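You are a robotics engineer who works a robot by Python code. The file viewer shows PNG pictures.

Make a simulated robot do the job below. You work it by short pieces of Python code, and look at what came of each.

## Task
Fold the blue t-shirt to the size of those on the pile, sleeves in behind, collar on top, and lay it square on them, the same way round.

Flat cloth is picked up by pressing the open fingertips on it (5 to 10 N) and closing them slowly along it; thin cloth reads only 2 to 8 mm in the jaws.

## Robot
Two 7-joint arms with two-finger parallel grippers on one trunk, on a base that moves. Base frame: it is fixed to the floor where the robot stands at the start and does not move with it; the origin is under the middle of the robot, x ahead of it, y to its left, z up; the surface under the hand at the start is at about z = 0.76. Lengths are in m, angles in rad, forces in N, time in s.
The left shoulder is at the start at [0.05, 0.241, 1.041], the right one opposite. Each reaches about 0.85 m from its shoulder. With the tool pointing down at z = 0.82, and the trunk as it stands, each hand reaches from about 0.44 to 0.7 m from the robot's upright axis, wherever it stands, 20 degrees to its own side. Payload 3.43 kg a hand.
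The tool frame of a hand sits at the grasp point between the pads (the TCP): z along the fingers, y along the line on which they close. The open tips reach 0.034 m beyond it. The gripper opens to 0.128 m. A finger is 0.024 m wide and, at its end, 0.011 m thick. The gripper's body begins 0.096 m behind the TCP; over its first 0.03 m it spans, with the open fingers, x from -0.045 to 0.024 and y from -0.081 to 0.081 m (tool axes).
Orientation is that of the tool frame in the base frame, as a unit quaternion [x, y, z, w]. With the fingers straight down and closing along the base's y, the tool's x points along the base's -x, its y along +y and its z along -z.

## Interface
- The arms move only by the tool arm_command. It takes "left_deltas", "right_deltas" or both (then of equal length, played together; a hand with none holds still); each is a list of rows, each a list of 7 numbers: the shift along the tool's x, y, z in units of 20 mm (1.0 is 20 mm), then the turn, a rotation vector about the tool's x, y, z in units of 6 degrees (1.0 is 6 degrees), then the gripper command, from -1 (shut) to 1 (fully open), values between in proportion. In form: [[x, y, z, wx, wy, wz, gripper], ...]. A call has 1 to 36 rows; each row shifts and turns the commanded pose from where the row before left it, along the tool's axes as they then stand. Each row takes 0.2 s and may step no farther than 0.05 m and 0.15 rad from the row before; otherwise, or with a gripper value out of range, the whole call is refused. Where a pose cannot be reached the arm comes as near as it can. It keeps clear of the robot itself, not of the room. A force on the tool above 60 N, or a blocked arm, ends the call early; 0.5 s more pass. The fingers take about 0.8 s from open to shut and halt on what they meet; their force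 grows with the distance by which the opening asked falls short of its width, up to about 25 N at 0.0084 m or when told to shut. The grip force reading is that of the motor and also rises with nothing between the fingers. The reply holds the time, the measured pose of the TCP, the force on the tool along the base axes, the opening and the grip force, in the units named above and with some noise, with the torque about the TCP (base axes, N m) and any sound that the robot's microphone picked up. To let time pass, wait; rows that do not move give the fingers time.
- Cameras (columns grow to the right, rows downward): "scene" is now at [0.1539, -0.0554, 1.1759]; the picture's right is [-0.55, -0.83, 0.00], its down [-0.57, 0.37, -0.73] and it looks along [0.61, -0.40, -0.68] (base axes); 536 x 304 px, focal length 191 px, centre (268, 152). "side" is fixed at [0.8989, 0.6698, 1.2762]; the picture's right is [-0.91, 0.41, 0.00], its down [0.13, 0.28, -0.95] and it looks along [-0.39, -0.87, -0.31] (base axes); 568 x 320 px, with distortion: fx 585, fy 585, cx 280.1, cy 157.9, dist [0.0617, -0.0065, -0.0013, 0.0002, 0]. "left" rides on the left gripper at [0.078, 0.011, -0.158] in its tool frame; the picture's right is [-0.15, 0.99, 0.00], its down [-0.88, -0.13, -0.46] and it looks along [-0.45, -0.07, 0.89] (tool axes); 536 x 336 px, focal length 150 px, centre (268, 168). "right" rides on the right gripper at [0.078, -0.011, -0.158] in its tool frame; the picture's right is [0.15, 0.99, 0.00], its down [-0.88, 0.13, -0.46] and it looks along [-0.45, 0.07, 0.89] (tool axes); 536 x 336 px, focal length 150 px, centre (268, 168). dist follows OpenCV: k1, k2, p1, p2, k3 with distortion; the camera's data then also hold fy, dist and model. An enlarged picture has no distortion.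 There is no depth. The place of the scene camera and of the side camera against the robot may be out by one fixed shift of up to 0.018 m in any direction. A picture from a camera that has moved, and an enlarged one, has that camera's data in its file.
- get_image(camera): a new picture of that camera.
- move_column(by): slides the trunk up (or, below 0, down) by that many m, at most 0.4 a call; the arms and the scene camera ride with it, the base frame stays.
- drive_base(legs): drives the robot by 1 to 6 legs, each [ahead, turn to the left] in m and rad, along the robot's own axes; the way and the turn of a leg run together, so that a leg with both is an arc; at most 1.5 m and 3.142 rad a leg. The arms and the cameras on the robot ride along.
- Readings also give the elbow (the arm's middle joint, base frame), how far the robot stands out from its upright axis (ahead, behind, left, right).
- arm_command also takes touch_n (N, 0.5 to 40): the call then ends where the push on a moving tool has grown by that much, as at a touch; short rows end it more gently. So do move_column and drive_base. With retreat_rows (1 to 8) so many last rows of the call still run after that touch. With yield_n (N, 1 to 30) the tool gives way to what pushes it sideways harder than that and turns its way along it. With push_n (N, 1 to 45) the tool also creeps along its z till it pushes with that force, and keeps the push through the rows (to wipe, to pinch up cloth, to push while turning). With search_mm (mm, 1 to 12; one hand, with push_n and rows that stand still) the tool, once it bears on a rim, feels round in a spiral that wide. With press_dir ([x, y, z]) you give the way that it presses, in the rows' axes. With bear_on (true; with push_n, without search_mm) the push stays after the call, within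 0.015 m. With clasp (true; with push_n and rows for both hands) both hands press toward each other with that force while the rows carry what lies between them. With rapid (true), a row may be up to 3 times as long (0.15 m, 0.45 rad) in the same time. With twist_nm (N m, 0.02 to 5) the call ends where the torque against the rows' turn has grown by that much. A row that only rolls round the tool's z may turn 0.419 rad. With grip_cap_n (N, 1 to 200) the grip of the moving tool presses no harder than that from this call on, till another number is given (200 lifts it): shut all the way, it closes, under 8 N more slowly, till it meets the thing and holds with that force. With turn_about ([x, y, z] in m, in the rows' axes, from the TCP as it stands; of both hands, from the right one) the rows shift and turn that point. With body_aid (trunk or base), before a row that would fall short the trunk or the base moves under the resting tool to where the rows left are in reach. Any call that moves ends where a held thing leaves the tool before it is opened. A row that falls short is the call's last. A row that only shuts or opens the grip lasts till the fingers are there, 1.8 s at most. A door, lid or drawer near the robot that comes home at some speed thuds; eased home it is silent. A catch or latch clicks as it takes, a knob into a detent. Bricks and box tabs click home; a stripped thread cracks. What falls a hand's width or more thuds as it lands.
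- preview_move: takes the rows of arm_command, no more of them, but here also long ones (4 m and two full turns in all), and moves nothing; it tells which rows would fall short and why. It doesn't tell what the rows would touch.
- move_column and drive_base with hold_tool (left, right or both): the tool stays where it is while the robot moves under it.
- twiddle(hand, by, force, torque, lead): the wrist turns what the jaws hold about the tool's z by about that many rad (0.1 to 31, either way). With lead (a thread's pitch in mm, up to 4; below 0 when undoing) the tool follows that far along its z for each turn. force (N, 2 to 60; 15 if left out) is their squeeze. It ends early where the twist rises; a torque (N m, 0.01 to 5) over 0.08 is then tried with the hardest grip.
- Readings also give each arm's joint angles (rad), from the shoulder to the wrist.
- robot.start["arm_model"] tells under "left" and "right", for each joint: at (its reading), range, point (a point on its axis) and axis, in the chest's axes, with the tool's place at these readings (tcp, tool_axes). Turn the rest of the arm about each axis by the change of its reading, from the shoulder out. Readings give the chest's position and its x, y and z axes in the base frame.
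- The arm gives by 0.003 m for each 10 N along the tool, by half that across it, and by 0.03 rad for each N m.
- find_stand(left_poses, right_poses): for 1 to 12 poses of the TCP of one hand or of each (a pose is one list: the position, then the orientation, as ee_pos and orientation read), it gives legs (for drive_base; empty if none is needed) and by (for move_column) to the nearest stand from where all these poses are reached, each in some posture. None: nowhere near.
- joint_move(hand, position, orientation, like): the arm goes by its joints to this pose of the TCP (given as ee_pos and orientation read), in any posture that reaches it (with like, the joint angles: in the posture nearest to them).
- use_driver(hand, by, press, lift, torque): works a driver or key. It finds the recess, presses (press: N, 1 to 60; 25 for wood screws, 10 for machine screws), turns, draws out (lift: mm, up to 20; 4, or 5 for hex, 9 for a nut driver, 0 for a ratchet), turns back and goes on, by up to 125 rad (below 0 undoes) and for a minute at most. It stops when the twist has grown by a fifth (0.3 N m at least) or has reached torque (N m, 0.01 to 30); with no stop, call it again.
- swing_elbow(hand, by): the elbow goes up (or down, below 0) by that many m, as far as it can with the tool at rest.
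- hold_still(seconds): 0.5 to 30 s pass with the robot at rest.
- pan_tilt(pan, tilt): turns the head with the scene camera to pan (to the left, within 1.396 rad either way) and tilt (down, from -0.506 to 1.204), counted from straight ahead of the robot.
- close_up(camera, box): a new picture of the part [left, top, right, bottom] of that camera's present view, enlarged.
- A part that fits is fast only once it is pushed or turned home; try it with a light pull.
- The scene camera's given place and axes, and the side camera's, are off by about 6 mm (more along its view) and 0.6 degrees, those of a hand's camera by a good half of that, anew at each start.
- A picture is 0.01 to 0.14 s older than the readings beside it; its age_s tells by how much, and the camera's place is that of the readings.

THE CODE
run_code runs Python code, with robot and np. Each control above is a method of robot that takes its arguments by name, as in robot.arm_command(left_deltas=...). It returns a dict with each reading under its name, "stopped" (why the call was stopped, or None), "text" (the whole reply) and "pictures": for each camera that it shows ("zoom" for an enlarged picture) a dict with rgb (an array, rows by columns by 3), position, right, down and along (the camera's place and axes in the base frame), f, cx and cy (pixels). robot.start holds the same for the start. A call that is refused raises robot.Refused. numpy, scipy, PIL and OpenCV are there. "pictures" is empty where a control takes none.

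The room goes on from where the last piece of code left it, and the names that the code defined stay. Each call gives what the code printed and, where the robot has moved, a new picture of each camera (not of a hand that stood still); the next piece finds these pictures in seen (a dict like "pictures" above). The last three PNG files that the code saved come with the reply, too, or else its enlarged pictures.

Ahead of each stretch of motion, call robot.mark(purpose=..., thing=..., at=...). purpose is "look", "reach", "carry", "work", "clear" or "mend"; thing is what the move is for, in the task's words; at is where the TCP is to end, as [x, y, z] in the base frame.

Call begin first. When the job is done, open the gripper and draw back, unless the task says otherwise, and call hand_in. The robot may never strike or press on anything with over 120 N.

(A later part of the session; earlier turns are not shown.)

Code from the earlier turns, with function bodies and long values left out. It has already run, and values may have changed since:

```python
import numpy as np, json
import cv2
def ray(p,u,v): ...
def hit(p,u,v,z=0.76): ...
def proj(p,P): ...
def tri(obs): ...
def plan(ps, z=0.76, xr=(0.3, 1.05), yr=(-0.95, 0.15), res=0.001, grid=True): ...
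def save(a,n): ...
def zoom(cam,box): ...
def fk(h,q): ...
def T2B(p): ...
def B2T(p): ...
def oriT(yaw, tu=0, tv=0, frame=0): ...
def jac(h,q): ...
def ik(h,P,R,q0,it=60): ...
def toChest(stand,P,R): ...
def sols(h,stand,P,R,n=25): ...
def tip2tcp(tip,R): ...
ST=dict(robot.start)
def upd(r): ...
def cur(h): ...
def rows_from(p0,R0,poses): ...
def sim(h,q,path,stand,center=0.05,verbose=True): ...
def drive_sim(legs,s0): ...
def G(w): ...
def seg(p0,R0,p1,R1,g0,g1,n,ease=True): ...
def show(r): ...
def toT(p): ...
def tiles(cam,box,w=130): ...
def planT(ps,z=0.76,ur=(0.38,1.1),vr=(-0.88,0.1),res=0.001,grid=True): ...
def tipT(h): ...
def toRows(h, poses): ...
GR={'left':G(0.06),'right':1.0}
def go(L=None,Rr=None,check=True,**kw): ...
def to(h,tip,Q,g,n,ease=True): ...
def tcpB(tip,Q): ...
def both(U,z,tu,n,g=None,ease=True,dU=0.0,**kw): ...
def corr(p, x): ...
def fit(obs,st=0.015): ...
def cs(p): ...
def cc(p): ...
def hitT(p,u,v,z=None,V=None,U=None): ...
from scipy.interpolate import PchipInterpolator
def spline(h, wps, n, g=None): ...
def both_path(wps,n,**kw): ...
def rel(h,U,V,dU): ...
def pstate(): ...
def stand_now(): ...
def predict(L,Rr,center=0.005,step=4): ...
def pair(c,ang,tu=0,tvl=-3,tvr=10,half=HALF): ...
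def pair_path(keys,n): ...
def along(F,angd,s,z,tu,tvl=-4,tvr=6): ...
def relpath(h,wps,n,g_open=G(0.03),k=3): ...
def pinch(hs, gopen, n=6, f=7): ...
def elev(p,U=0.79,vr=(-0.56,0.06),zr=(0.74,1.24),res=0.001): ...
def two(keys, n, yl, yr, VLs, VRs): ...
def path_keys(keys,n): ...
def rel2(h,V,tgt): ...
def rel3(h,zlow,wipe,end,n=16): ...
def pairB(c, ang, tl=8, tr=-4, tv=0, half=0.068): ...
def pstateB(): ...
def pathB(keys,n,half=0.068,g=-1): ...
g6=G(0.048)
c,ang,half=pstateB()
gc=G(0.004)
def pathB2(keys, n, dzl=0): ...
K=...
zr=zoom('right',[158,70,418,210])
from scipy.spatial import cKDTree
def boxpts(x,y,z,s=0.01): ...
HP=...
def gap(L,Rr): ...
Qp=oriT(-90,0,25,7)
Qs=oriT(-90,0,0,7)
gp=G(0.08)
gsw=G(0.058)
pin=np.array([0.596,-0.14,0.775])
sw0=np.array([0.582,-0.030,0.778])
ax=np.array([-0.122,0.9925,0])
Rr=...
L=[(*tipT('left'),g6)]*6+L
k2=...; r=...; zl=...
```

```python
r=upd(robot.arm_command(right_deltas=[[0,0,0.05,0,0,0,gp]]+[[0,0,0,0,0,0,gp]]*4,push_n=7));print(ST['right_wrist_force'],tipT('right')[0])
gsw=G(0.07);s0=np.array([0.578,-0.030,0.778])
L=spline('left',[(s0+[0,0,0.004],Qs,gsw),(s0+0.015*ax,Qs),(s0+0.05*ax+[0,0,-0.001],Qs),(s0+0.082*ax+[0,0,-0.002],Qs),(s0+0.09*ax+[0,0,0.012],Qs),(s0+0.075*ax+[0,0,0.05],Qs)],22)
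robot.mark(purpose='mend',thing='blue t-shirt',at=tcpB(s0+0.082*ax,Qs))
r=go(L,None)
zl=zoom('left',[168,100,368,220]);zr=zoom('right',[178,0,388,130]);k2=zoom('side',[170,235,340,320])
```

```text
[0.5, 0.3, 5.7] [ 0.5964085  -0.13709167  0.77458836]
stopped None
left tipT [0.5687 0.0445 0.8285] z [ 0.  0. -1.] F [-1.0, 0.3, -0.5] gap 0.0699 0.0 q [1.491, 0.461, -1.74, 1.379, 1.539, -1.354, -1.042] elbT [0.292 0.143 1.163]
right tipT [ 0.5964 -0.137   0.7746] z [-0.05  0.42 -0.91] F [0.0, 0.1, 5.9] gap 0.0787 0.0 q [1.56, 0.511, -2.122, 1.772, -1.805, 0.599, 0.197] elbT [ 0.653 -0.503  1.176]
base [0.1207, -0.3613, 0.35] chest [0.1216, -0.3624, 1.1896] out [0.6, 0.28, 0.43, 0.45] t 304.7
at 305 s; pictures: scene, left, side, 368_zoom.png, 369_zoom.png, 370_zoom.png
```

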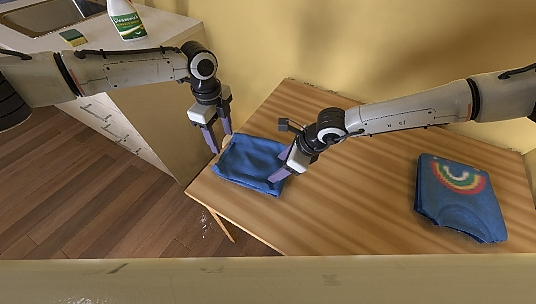

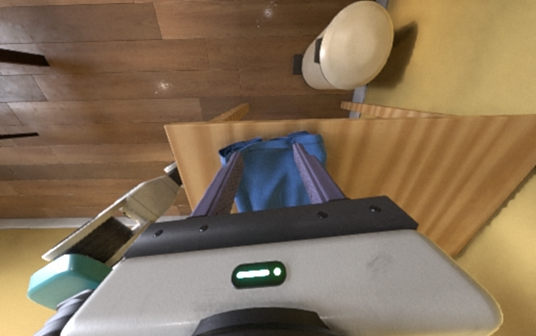

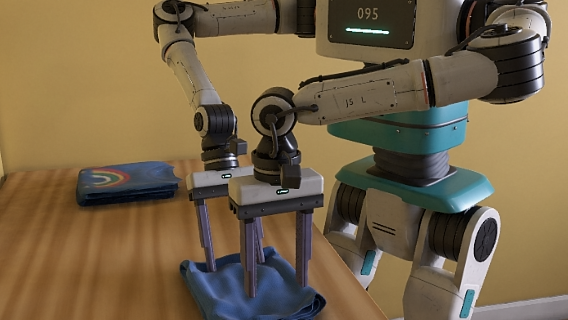

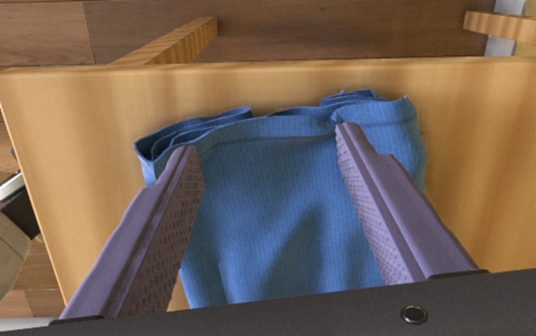

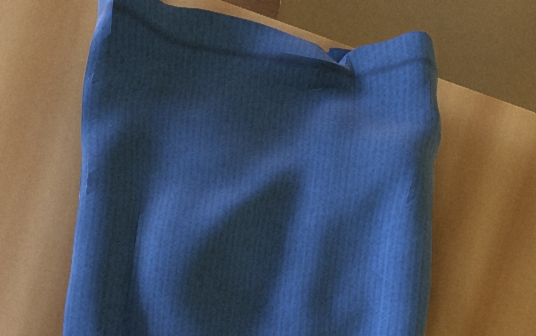

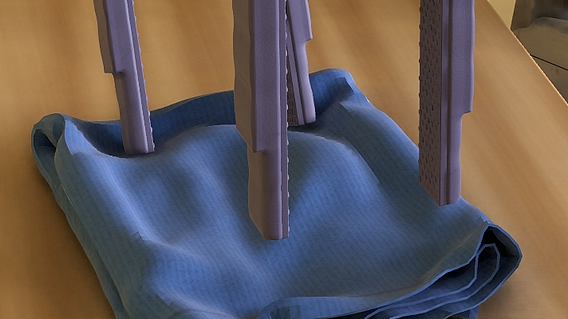

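```python
tr,Rr_=tipT('right');D=0.145
end=tr-D*ax
cB=np.array([0.595,-0.135,0.815]);g7=G(0.064)
a,b=pairB(cB,7,8,-3,0)
R1=seg(tr,Rr_,end,Rr_,gp,gp,12)
L1=spline('left',[([0.55,0.0,0.835],oriT(-55,3),g7),([0.53,-0.06,0.84],oriT(-20,6),g7)],12)
robot.mark(purpose='mend',thing='blue t-shirt',at=tcpB(end,Rr_))
print(gap(L1,R1).min())
r=go(L1,R1)
zl=zoom('left',[128,60,388,220]);k2=zoom('side',[140,205,320,320]);k1=zoom('scene',[225,130,365,230])
save(np.hstack([planT(zl,z=0.778,ur=(0.46,0.74),vr=(-0.36,-0.04),res=0.0006),planT(cc(k1),z=0.778,ur=(0.46,0.74),vr=(-0.36,-0.04),res=0.0006)]),'a.png');save(k2['rgb'],'b.png');save(zl['rgb'],'c.png')
```

```text
0.123
stopped None
left tipT [ 0.5305 -0.0598  0.8398] z [ 0.1   0.   -0.99] F [0.0, 0.7, -0.3] gap 0.0642 0.0 q [1.492, 0.469, -1.738, 1.808, 1.372, -1.323, 0.501] elbT [0.29  0.145 1.164]
right tipT [ 0.6144 -0.2793  0.7746] z [-0.05  0.42 -0.9 ] F [0.6, 3.6, 4.7] gap 0.0787 0.2 q [1.534, 1.007, -2.135, 2.03, -1.841, 0.614, -0.091] elbT [ 0.624 -0.652  1.172]
base [0.1207, -0.3613, 0.35] chest [0.1217, -0.3619, 1.1896] out [0.5, 0.28, 0.42, 0.56] t 307.7
at 308 s; pictures: scene, right, left, side, a.png, b.png, c.png
```

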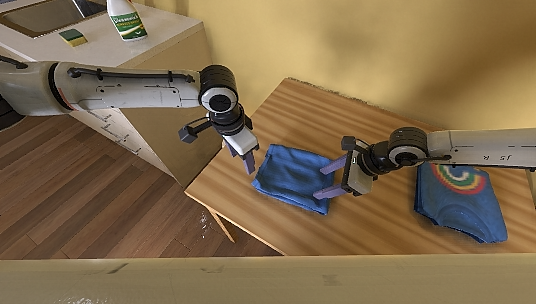

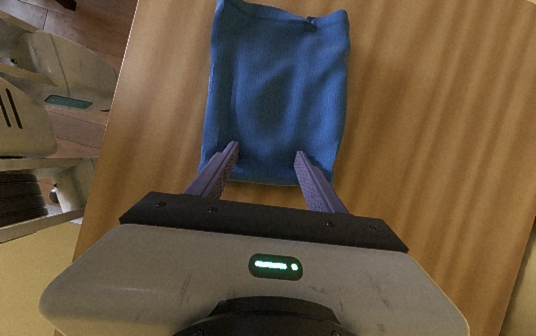

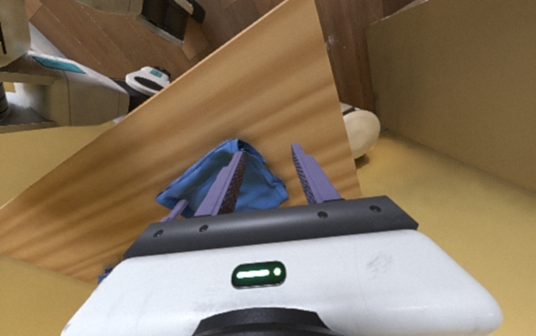

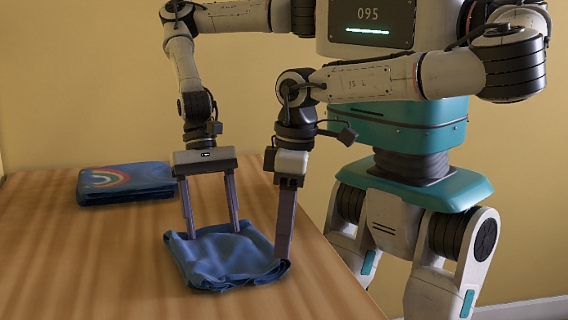

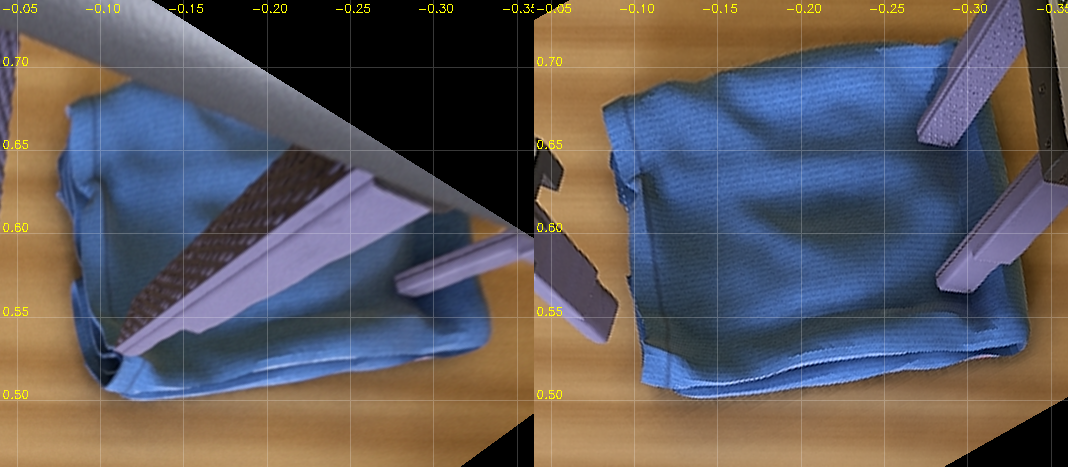

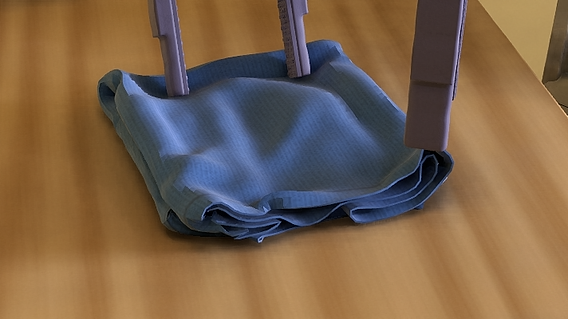

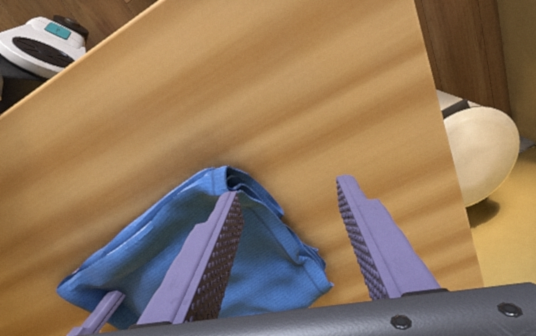

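```python
g7=G(0.062);cB=np.array([0.5955,-0.1275,0.775]);a,b=pairB(cB,7,8,-3,0,half=0.069)
tr,Rr_=tipT('right')
R1=spline('right',[(tr+[0,-0.004,0.03],Rr_),([0.655,-0.25,0.84],oriT(-125,0,12),g7),(b[0]+[0.008,-0.03,0.06],oriT(-165,-3,2),g7),(b[0]+[0,0,0.04],b[1],g7)],20)
L1=spline('left',[(a[0]+[-0.005,0.02,0.06],oriT(2,8),g7),(a[0]+[0,0,0.04],a[1],g7)],20)
print(gap(L1,R1).min())
robot.mark(purpose='reach',thing='blue t-shirt',at=tcpB(*b))
r=go(L1,R1)
if r:
    k2=zoom('side',[150,215,310,310]);zl=zoom('left',[108,60,368,210]);zr=zoom('right',[198,70,418,210])
    save(np.hstack([planT(zl,z=0.778,ur=(0.46,0.74),vr=(-0.36,-0.04),res=0.0006),planT(zr,z=0.778,ur=(0.46,0.74),vr=(-0.36,-0.04),res=0.0006)]),'a.png');save(k2['rgb'],'b.png');save(np.hstack([zl['rgb'],zr['rgb']]),'c.png')
```

```text
0.032
stopped None
left tipT [ 0.5272 -0.1363  0.8151] z [ 0.14  0.01 -0.99] F [-0.2, 0.3, -0.2] gap 0.0612 0.1 q [1.414, 0.295, -1.747, 1.836, 1.236, -1.344, 1.197] elbT [0.328 0.107 1.138]
right tipT [ 0.6633 -0.1198  0.8119] z [-0.05 -0.02 -1.  ] F [-0.4, -1.2, 1.4] gap 0.0619 0.0 q [1.569, 0.155, -1.958, 1.127, -1.346, 1.244, 1.321] elbT [ 0.627 -0.394  1.181]
base [0.1207, -0.3613, 0.35] chest [0.1219, -0.362, 1.1888] out [0.64, 0.28, 0.37, 0.34] t 312.2
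at 312 s; pictures: scene, right, left, side, a.png, b.png, c.png
```

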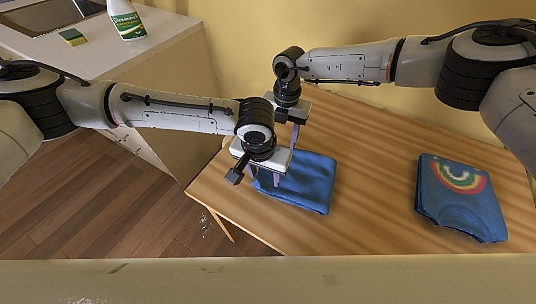

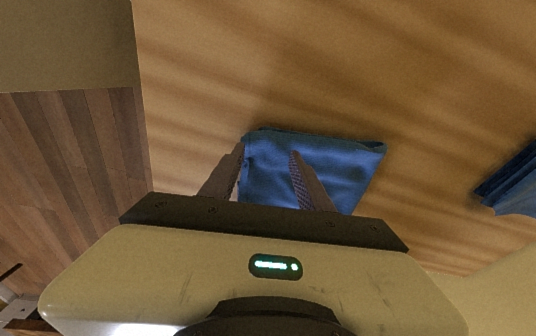

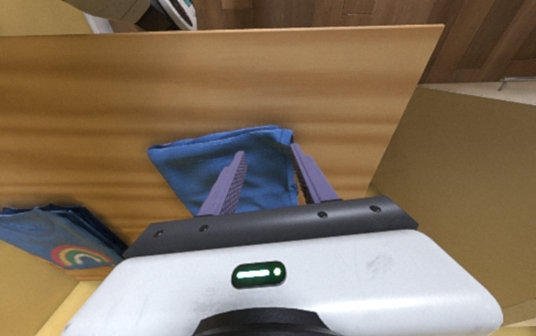

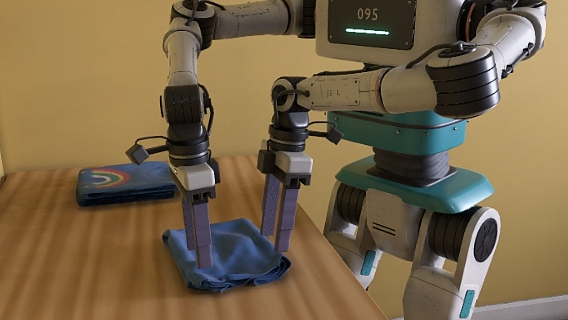

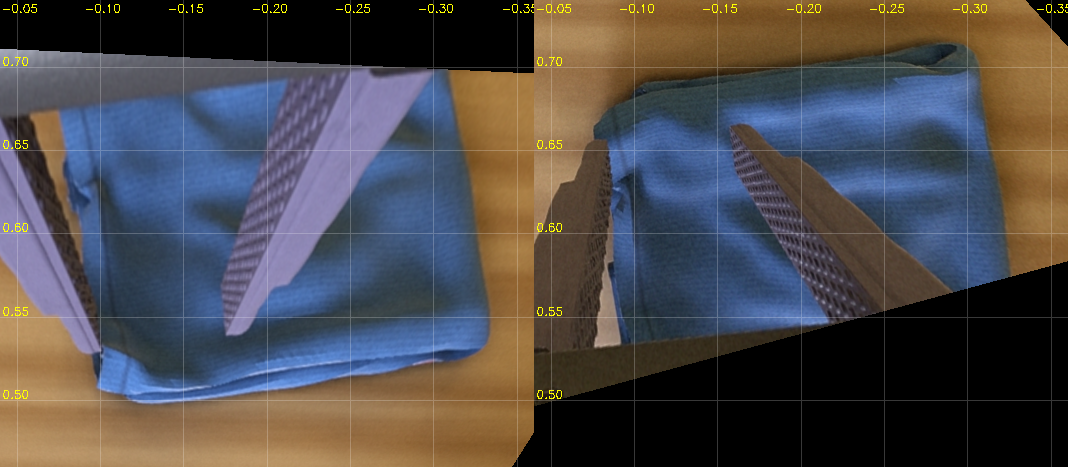

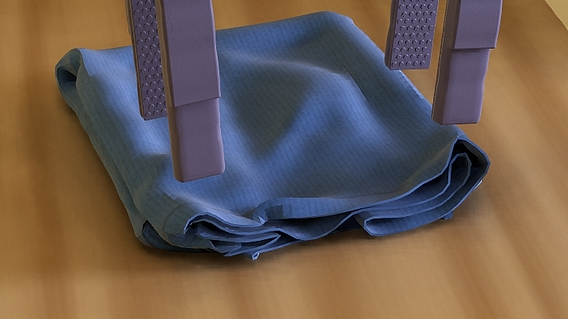

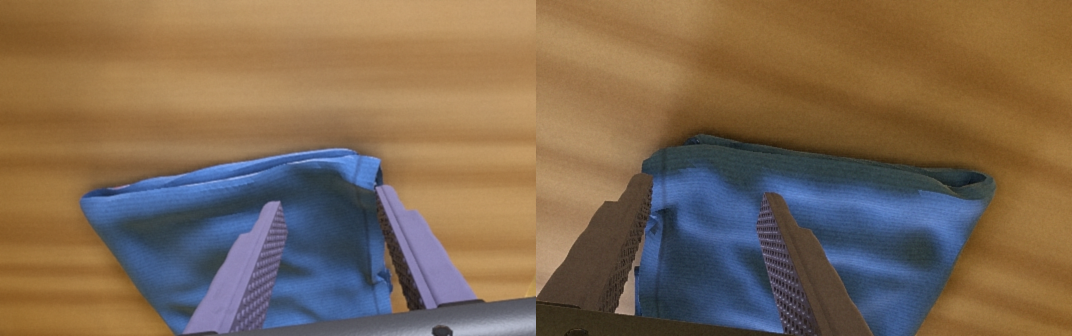

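```python
cB=np.array([0.5955,-0.131,0.773]);a,b=pairB(cB,7,8,-3,0,half=0.069)
robot.mark(purpose='work',thing='blue t-shirt',at=tcpB(*b))
r=go(to('left',a[0],a[1],g7,5),to('right',b[0],b[1],g7,5))
pinch(['left','right'],g7,n=8,f=8)
k2=zoom('side',[150,215,310,310]);zl=zoom('left',[138,80,368,210]);zr=zoom('right',[198,80,418,210])
save(k2['rgb'],'b.png');save(np.hstack([zl['rgb'],zr['rgb']]),'c.png')
```

```text
stopped None
left tipT [ 0.5272 -0.1393  0.7733] z [ 0.14  0.02 -0.99] F [-0.6, 0.7, 0.2] gap 0.0612 0.0 q [1.335, 0.271, -1.796, 1.782, 1.141, -1.292, 1.215] elbT [0.328 0.099 1.113]
right tipT [ 0.6648 -0.1228  0.7735] z [-0.05 -0.01 -1.  ] F [0.1, 0.6, 4.2] gap 0.0619 0.1 q [1.497, 0.15, -1.977, 1.087, -1.379, 1.18, 1.3] elbT [ 0.624 -0.393  1.158]
base [0.1207, -0.3613, 0.35] chest [0.1218, -0.3622, 1.1889] out [0.64, 0.28, 0.36, 0.34] t 313.6
left press [-2.2, 1.9, 10.0] [ 0.5282 -0.1396  0.7677]
right press [-1.0, 0.2, 8.0] [ 0.6643 -0.1227  0.7698]
stopped None
left tipT [ 0.5292 -0.1403  0.7685] z [ 0.15  0.02 -0.99] F [-1.3, 0.2, 7.8] gap 0.0087 25.3 q [1.321, 0.264, -1.798, 1.766, 1.129, -1.285, 1.208] elbT [0.329 0.097 1.11 ]
right tipT [ 0.663  -0.1215  0.7705] z [-0.06  0.01 -1.  ] F [0.1, -0.9, 8.2] gap 0.0087 21.4 q [1.489, 0.152, -1.976, 1.089, -1.382, 1.168, 1.299] elbT [ 0.625 -0.394  1.156]
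base [0.1207, -0.3613, 0.35] chest [0.1208, -0.3624, 1.1888] out [0.63, 0.28, 0.36, 0.34] t 321.8
at 322 s; pictures: scene, right, left, side, b.png, c.png
```

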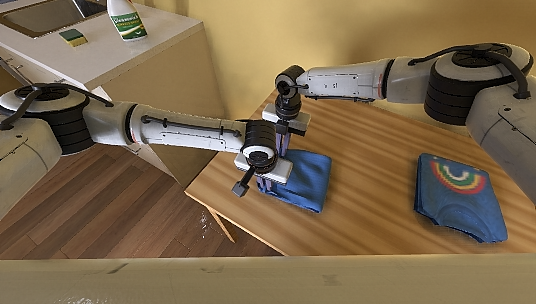

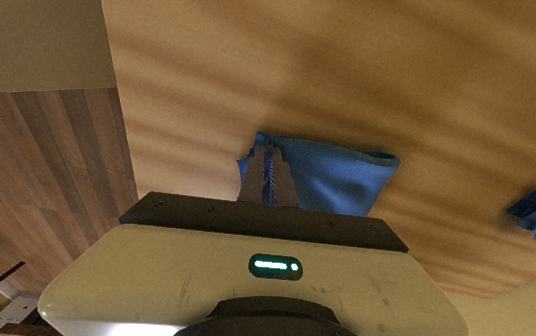

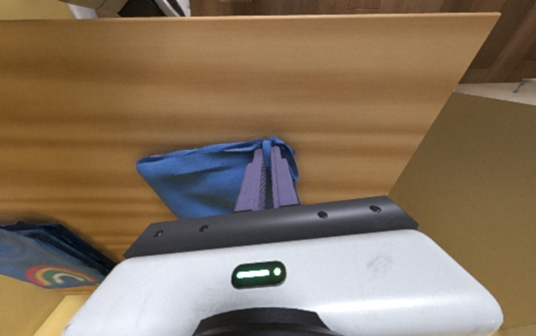

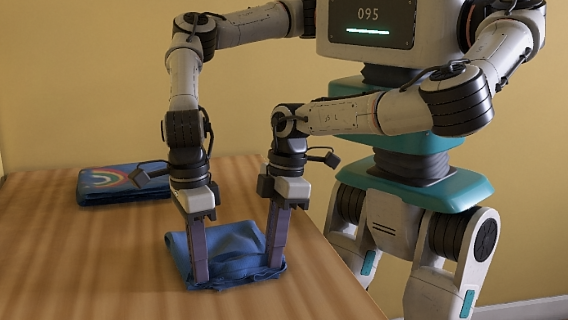

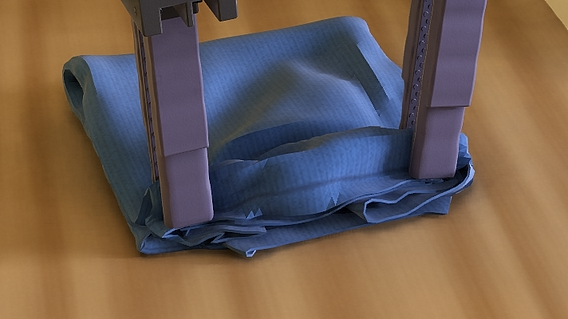

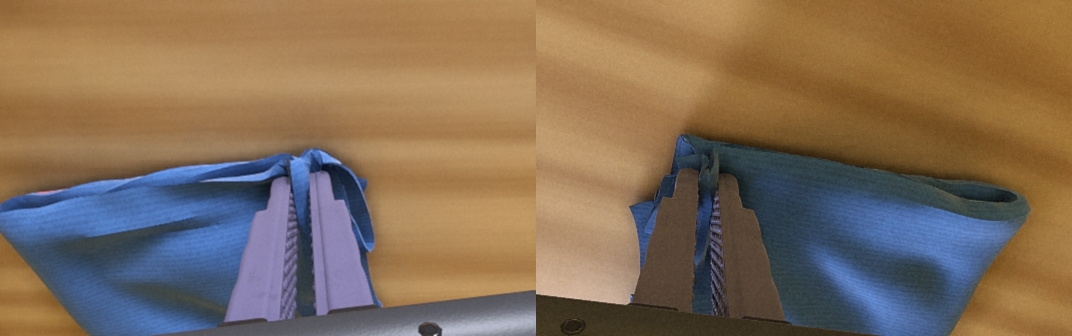

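```python
c,ang,half=pstateB();print(c,ang,half)
K=[(*c,ang,8,-3,0),(c[0]+0.001,c[1]-0.008,0.83,7,8,-3,0)]
L,Rr=pathB(K,6,half=0.069)
robot.mark(purpose='carry',thing='blue t-shirt',at=tcpB([0.70,-0.718,0.82],oriT(90,20)))
r=go(L,Rr)
k2=zoom('side',[150,205,310,305]);zl=zoom('left',[138,80,368,210]);zr=zoom('right',[198,80,418,210])
save(k2['rgb'],'b.png');save(np.hstack([zl['rgb'],zr['rgb']]),'c.png')
```

```text
[ 0.59613109 -0.13093172  0.76946271] 8.009068948908592 0.06755229299091778
stopped None
left tipT [ 0.5276 -0.146   0.8258] z [ 0.13  0.02 -0.99] F [0.8, 0.5, -1.1] gap 0.0087 24.8 q [1.407, 0.267, -1.707, 1.836, 1.241, -1.396, 1.215] elbT [0.333 0.1   1.136]
right tipT [ 0.6665 -0.1311  0.8263] z [-0.05 -0.02 -1.  ] F [-0.6, 0.4, -1.4] gap 0.008 19.3 q [1.597, 0.206, -1.944, 1.19, -1.349, 1.262, 1.325] elbT [ 0.632 -0.408  1.19 ]
base [0.1207, -0.3613, 0.35] chest [0.122, -0.3621, 1.1888] out [0.63, 0.28, 0.36, 0.36] t 324.4
at 325 s; pictures: scene, right, left, side, b.png, c.png
```

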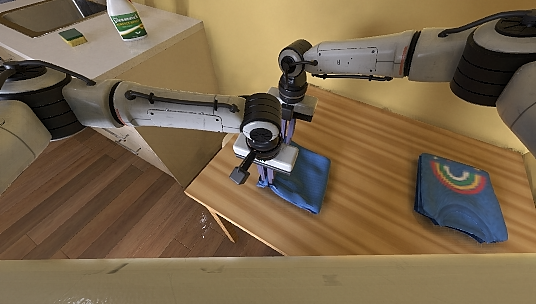

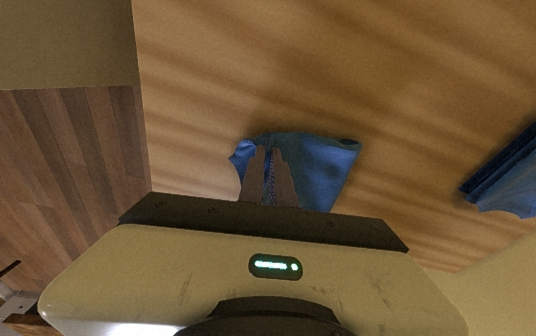

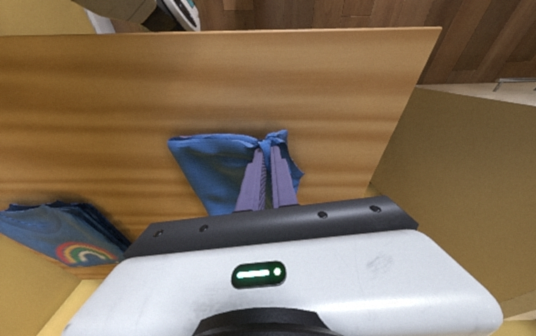

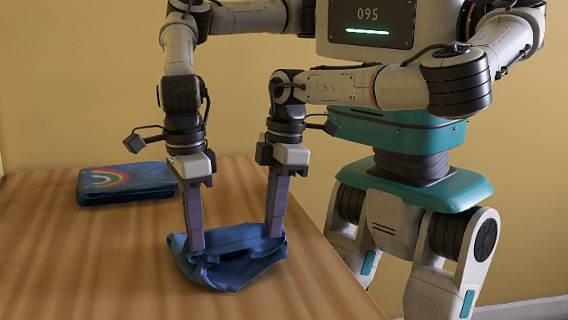

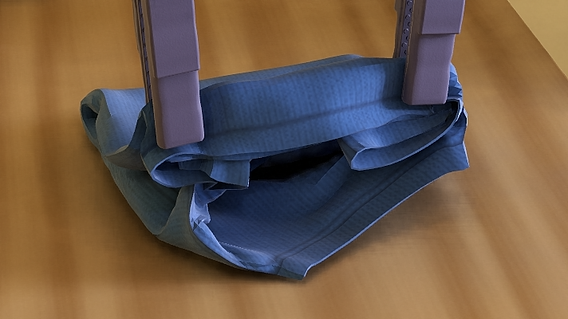

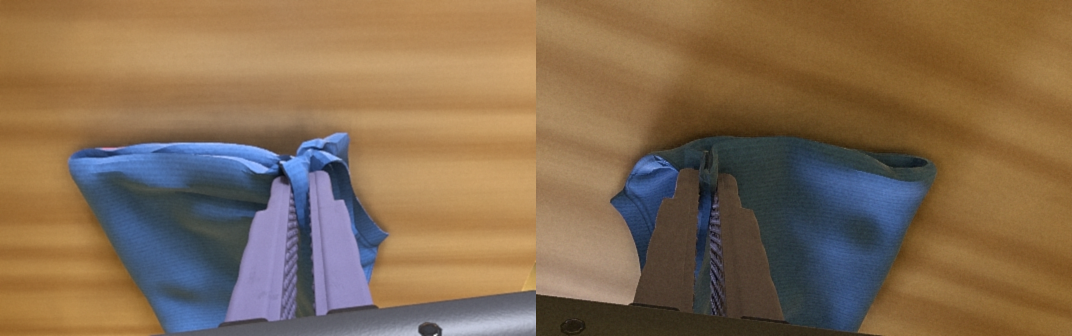

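```python
print(tipT('left'),tipT('right'),GR)
```

```text
(array([ 0.52758434, -0.14603109,  0.82580555]), array([[-0.98395438, -0.11959573,  0.13240329],
       [-0.11811249,  0.99281788,  0.01902881],
       [-0.13372812,  0.003085  , -0.99101326]])) (array([ 0.66654249, -0.13112597,  0.82625071]), array([[ 0.99018353,  0.12964471, -0.05223814],
       [ 0.12898266, -0.99151992, -0.01586591],
       [-0.05385208,  0.00897234, -0.99850861]])) {'left': -1, 'right': -1}
at 325 s; pictures: none, as the robot has not moved
```

```python
ps=zoom('side',[180,100,400,224]);save(ps['rgb'],'a.png')
pl=robot.get_image(camera='left')['pictures']['left'];pr=robot.get_image(camera='right')['pictures']['right']
save(np.vstack([cv2.resize(pl['rgb'],None,fx=2,fy=2),cv2.resize(pr['rgb'],None,fx=2,fy=2)]),'b.png')
pc=robot.get_image(camera='scene')['pictures']['scene'];sd=robot.get_image(camera='side')['pictures']['side']
save(np.vstack([cv2.resize(pc['rgb'],(1072,608)),cv2.resize(sd['rgb'],(1072,604))]),'c.png')
```

```text
at 325 s; pictures: a.png, b.png, c.png
```

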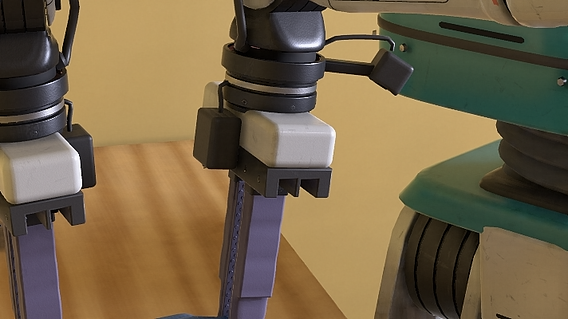

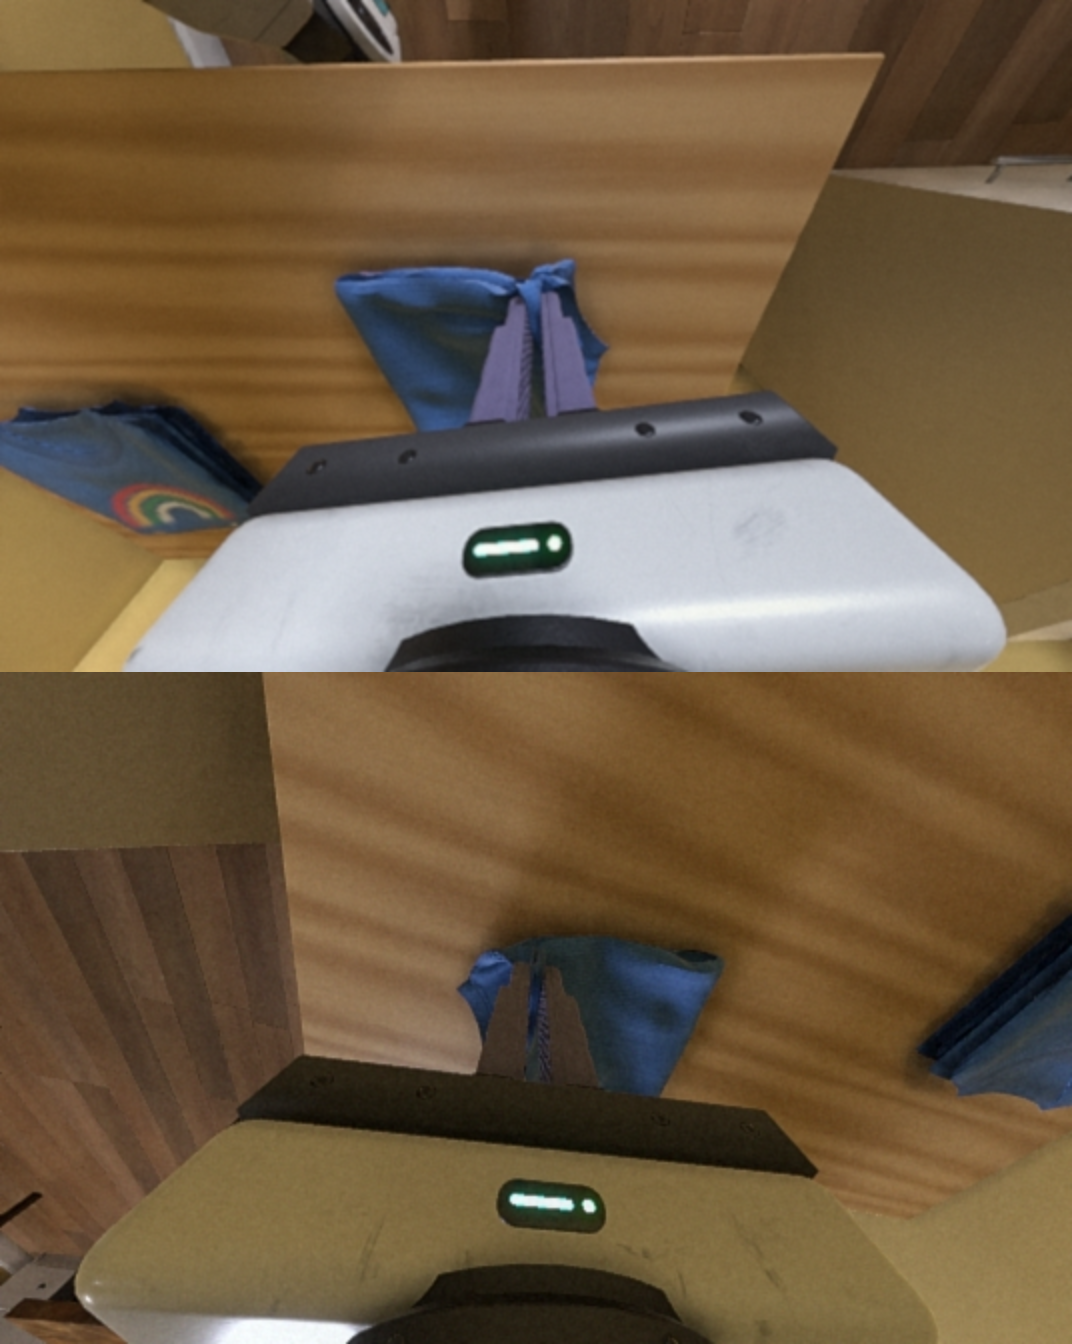

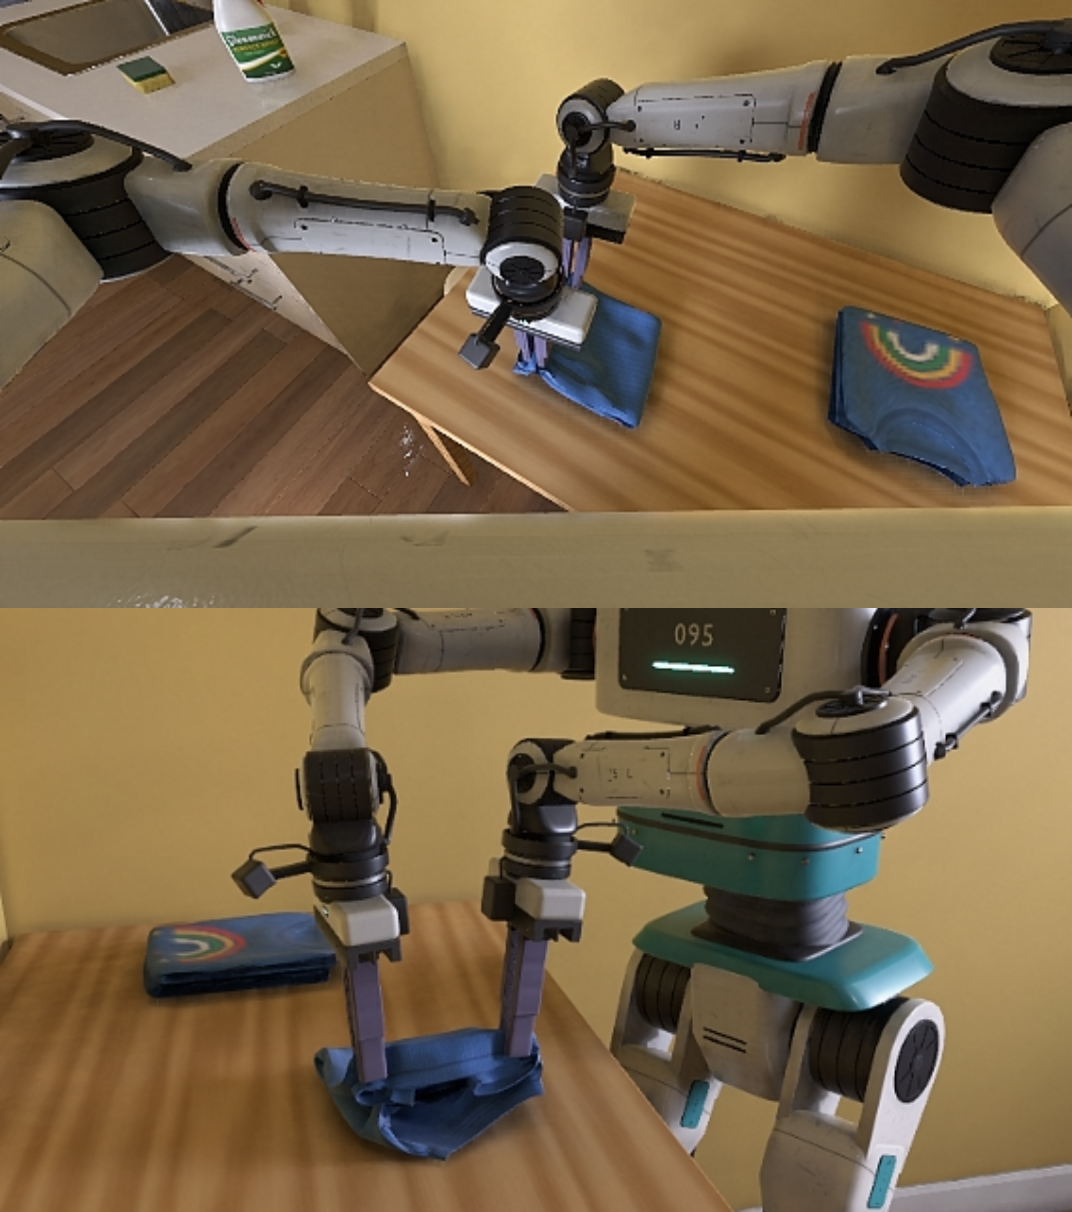

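```python
ps=zoom('side',[155,210,305,300]);save(cv2.resize(ps['rgb'],None,fx=2,fy=2,interpolation=cv2.INTER_CUBIC),'a.png')
pr=zoom('right',[210,115,380,221]);save(cv2.resize((np.clip((pr['rgb']/255.)**0.7,0,1)*255).astype(np.uint8),None,fx=2,fy=2,interpolation=cv2.INTER_CUBIC),'b.png')
pl=zoom('left',[160,115,330,221]);save(cv2.resize(pl['rgb'],None,fx=2,fy=2,interpolation=cv2.INTER_CUBIC),'c.png')
```

```text
at 325 s; pictures: a.png, b.png, c.png
```

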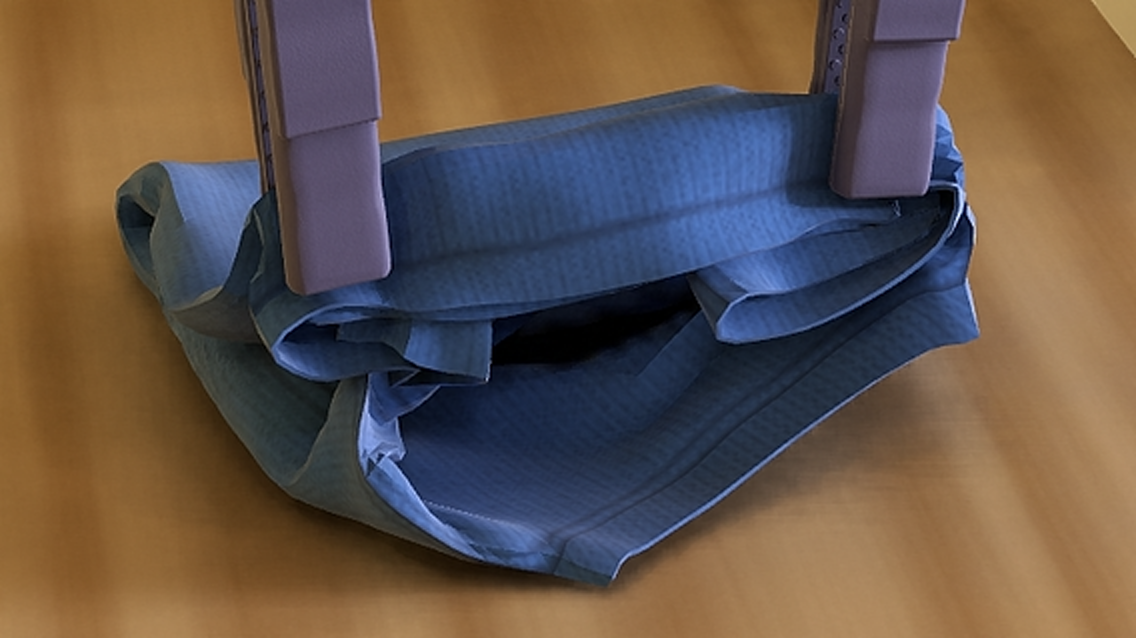

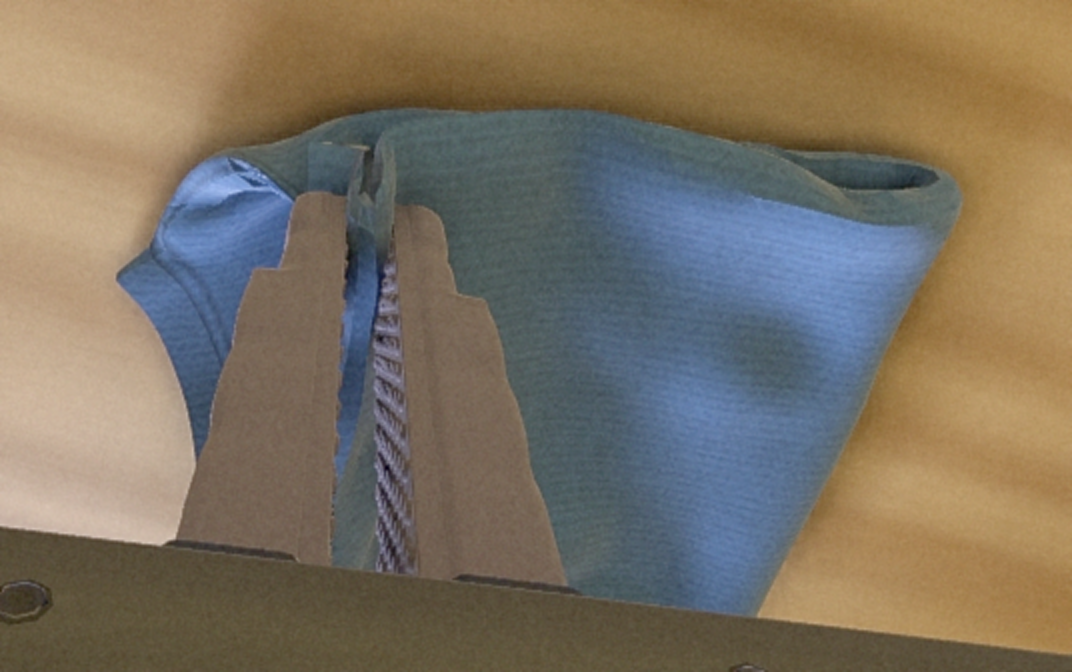

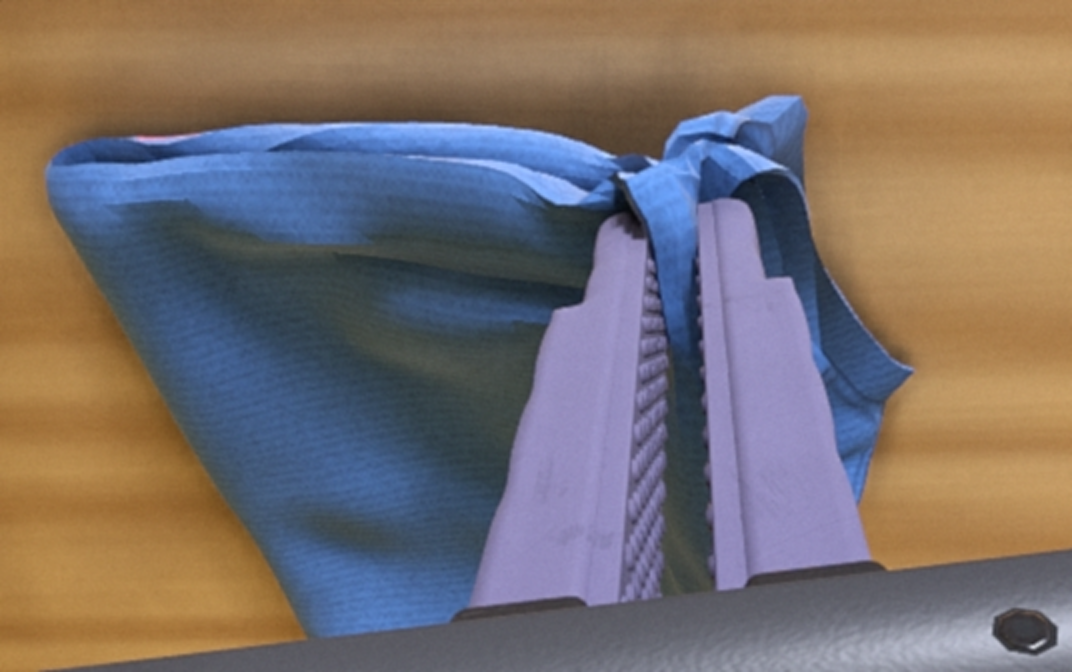

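```python
S=cs(ps)
print('neck tip',hitT(S,612/2,585/2,z=0.762),hitT(pr,117/2,277/2,z=0.762))
for a,b in [((612,585),(117,277)),((380,470),(235,165))]:
    X,e=tri([(toT(S),a[0]/2,a[1]/2),(toT(pr),b[0]/2,b[1]/2)]);print(X.round(4),np.round(e,4))
X,e=tri([(toT(S),978/2,338/2),(toT(pl),912/2,372/2)]);print('near neck tip',X.round(4),np.round(e,4))
print('fold corners',hitT(pr,960/2,185/2,z=0.77),hitT(pl,48/2,170/2,z=0.77))
print(ST['left_wrist_force'],ST['right_wrist_force'])
print([ (k,ST[k]) for k in ST if 'joint' in k or 'elbow' in k])
```

```text
neck tip [ 0.6088 -0.07    0.762 ] [ 0.6083 -0.0697  0.762 ]
[ 0.6086 -0.0697  0.7623] [0.0002 0.0002]
[ 0.6602 -0.0972  0.785 ] [0.0008 0.0008]
near neck tip [ 0.5362 -0.0834  0.8244] [0.0237 0.0237]
fold corners [ 0.7034 -0.288   0.77  ] [ 0.5273 -0.3129  0.77  ]
[0.8, 0.5, -1.1] [-0.6, 0.4, -1.4]
[('left_joint angles', [1.407, 0.267, -1.707, 1.836, 1.241, -1.396, 1.215]), ('left_elbow', [0.345, 0.044, 1.1359]), ('right_joint angles', [1.597, 0.206, -1.944, 1.19, -1.349, 1.262, 1.325]), ('right_elbow', [0.556, -0.507, 1.19]), ("left joints allow a turn about the tool's z of", [4.189, -2.269]), ("right joints allow a turn about the tool's z of", [1.745, -4.189])]
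at 325 s; pictures: none, as the robot has not moved
```

```python
robot.mark(purpose='mend',thing='far shoulder of the blue t-shirt',at=T2B(np.array([0.667,-0.135,0.81])).tolist())
(lt,lQ),(rt,rQ)=pairB((0.598,-0.132,0.776),7,8,-3,0,0.069)
print(lt,rt)
L=to('left',lt,lQ,-1,7);Rr=to('right',rt+[0,0,0.002],rQ,-1,7)
rQ2=oriT(-180,-3,-3,7)
Rr+=seg(rt+[0,0,0.002],rQ,rt+[0.0005,-0.002,0.004],rQ2,-1,G(0.062),5,False)
L+=[L[-1]]*5
print(gap(L,Rr))
r=go(L,Rr)
ps=zoom('side',[155,210,305,300]);save(cv2.resize(ps['rgb'],None,fx=2,fy=2,interpolation=cv2.INTER_CUBIC),'a.png')
pr=zoom('right',[200,105,390,224]);save(cv2.resize((np.clip((pr['rgb']/255.)**0.7,0,1)*255).astype(np.uint8),None,fx=2,fy=2,interpolation=cv2.INTER_CUBIC),'b.png')
```

```text
[ 0.52951432 -0.14040898  0.776     ] [ 0.66648568 -0.12359102  0.776     ]
[0.074 0.074 0.074 0.074 0.073 0.073 0.073 0.073 0.073 0.073 0.074 0.074]
stopped None
left tipT [ 0.53   -0.141   0.7761] z [ 0.14  0.01 -0.99] F [-0.5, -0.6, 0.7] gap 0.0087 24.6 q [1.328, 0.265, -1.777, 1.768, 1.154, -1.304, 1.192] elbT [0.328 0.098 1.112]
right tipT [ 0.6666 -0.1255  0.7801] z [-0.05 -0.06 -1.  ] F [-0.3, -0.3, -0.4] gap 0.0619 0.1 q [1.501, 0.115, -1.972, 1.037, -1.372, 1.244, 1.29] elbT [ 0.62  -0.384  1.16 ]
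base [0.1207, -0.3613, 0.35] chest [0.1219, -0.362, 1.1893] out [0.64, 0.28, 0.36, 0.33] t 327.5
at 327 s; pictures: scene, right, left, side, a.png, b.png
```

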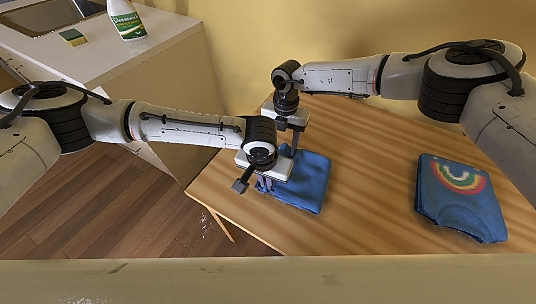

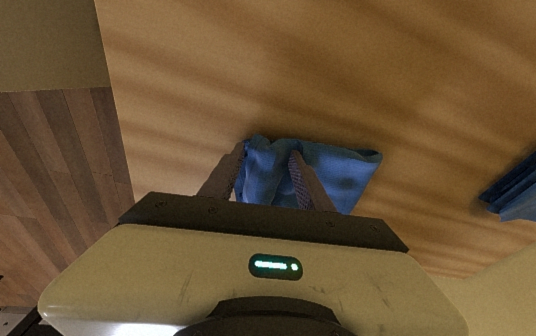

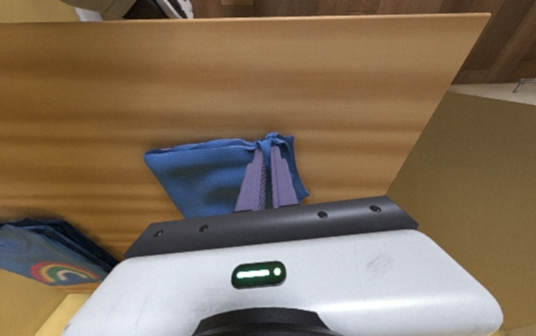

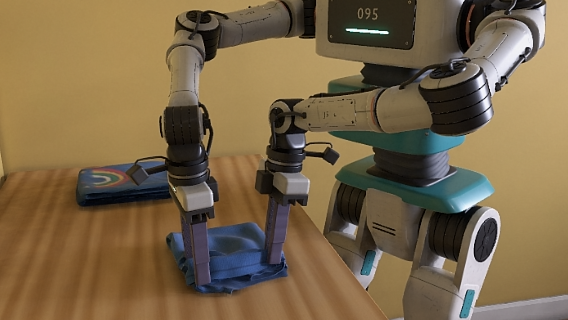

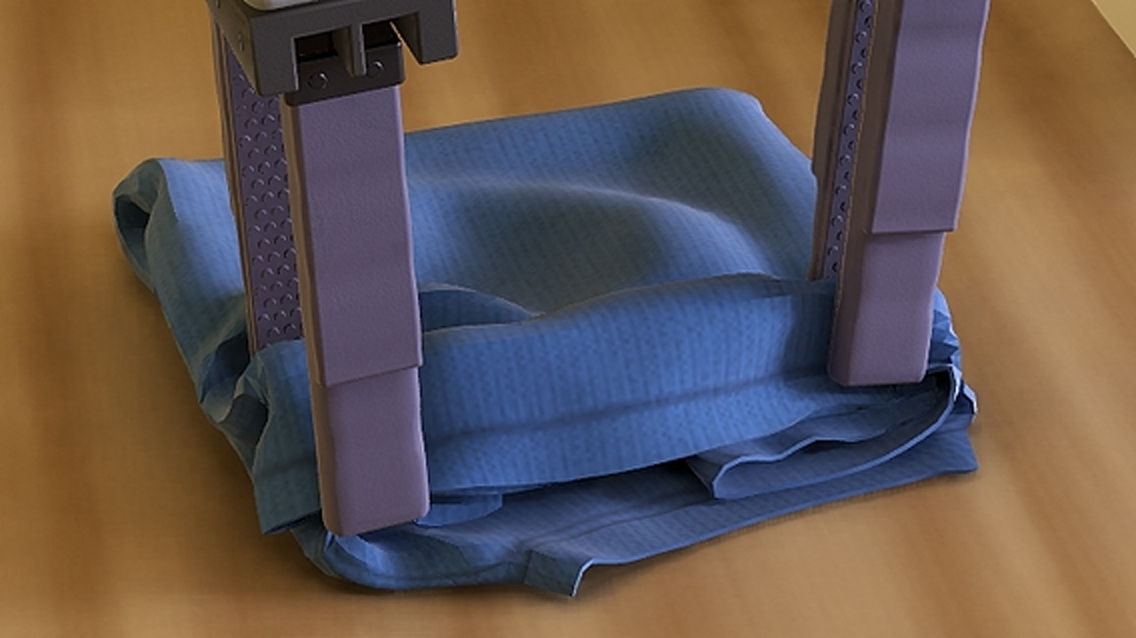

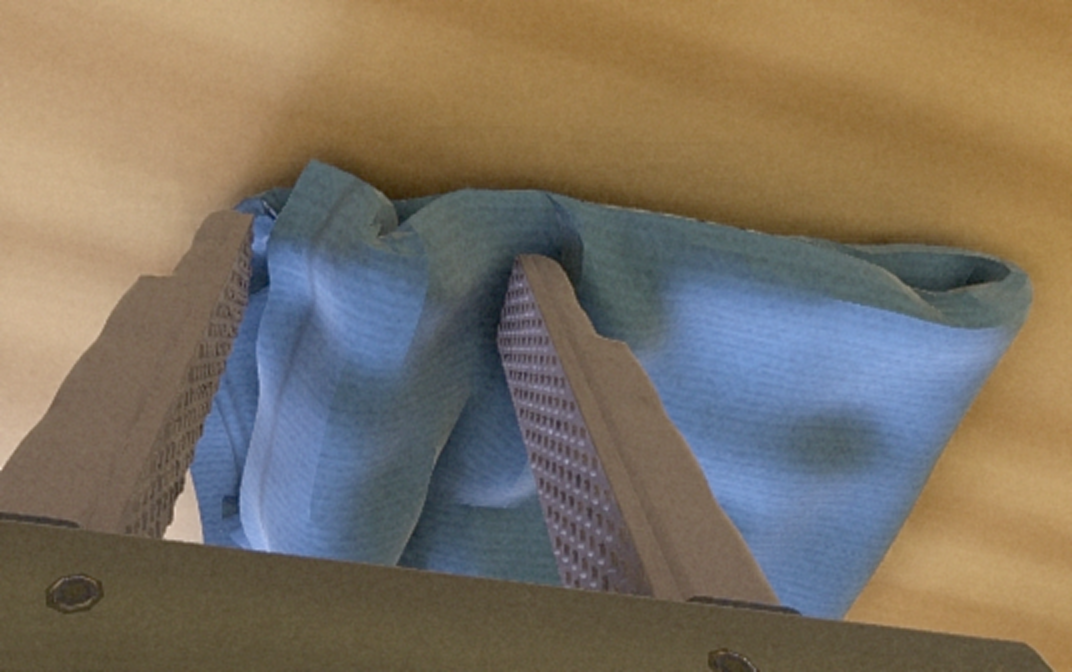

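```python
S=cs(ps)
for n_,u,v,z in [('shoulder edge',365,590,0.762),('edge2',310,560,0.765),('edge3',450,588,0.761),('neck tip',575,596,0.761),('near tip',977,470,0.761)]:
    print(n_,hitT(S,u/2,v/2,z=z))
for a,b in [((262,533),(313,158)),((300,540),(262,195))]:
    X,e=tri([(toT(S),a[0]/2,a[1]/2),(toT(pr),b[0]/2,b[1]/2)]);print(X.round(4),np.round(e,4))
t,R=tipT('right')
for s in (1,-1):
    print([ (t+R@np.array([x,s*y,0])).round(4).tolist() for x in (-0.012,0.012) for y in (0.031,0.042)])
print('fold corners',hitT(pr,1032/2,285/2,z=0.77))
```

```text
shoulder edge [ 0.6658 -0.0828  0.762 ]
edge2 [ 0.6773 -0.0949  0.765 ]
edge3 [ 0.646  -0.0802  0.761 ]
neck tip [ 0.6179 -0.069   0.761 ]
near tip [ 0.5092 -0.1032  0.761 ]
[ 0.6878 -0.1014  0.7701] [0.0001 0.0001]
[ 0.6785 -0.0915  0.7731] [0.0013 0.0013]
[[0.6584, -0.1576, 0.7823], [0.6597, -0.1685, 0.7829], [0.6822, -0.1548, 0.7809], [0.6835, -0.1657, 0.7815]]
[[0.6511, -0.0961, 0.7792], [0.6498, -0.0852, 0.7787], [0.6749, -0.0933, 0.7779], [0.6736, -0.0824, 0.7773]]
fold corners [ 0.7024 -0.2941  0.77  ]
at 327 s; pictures: none, as the robot has not moved
```

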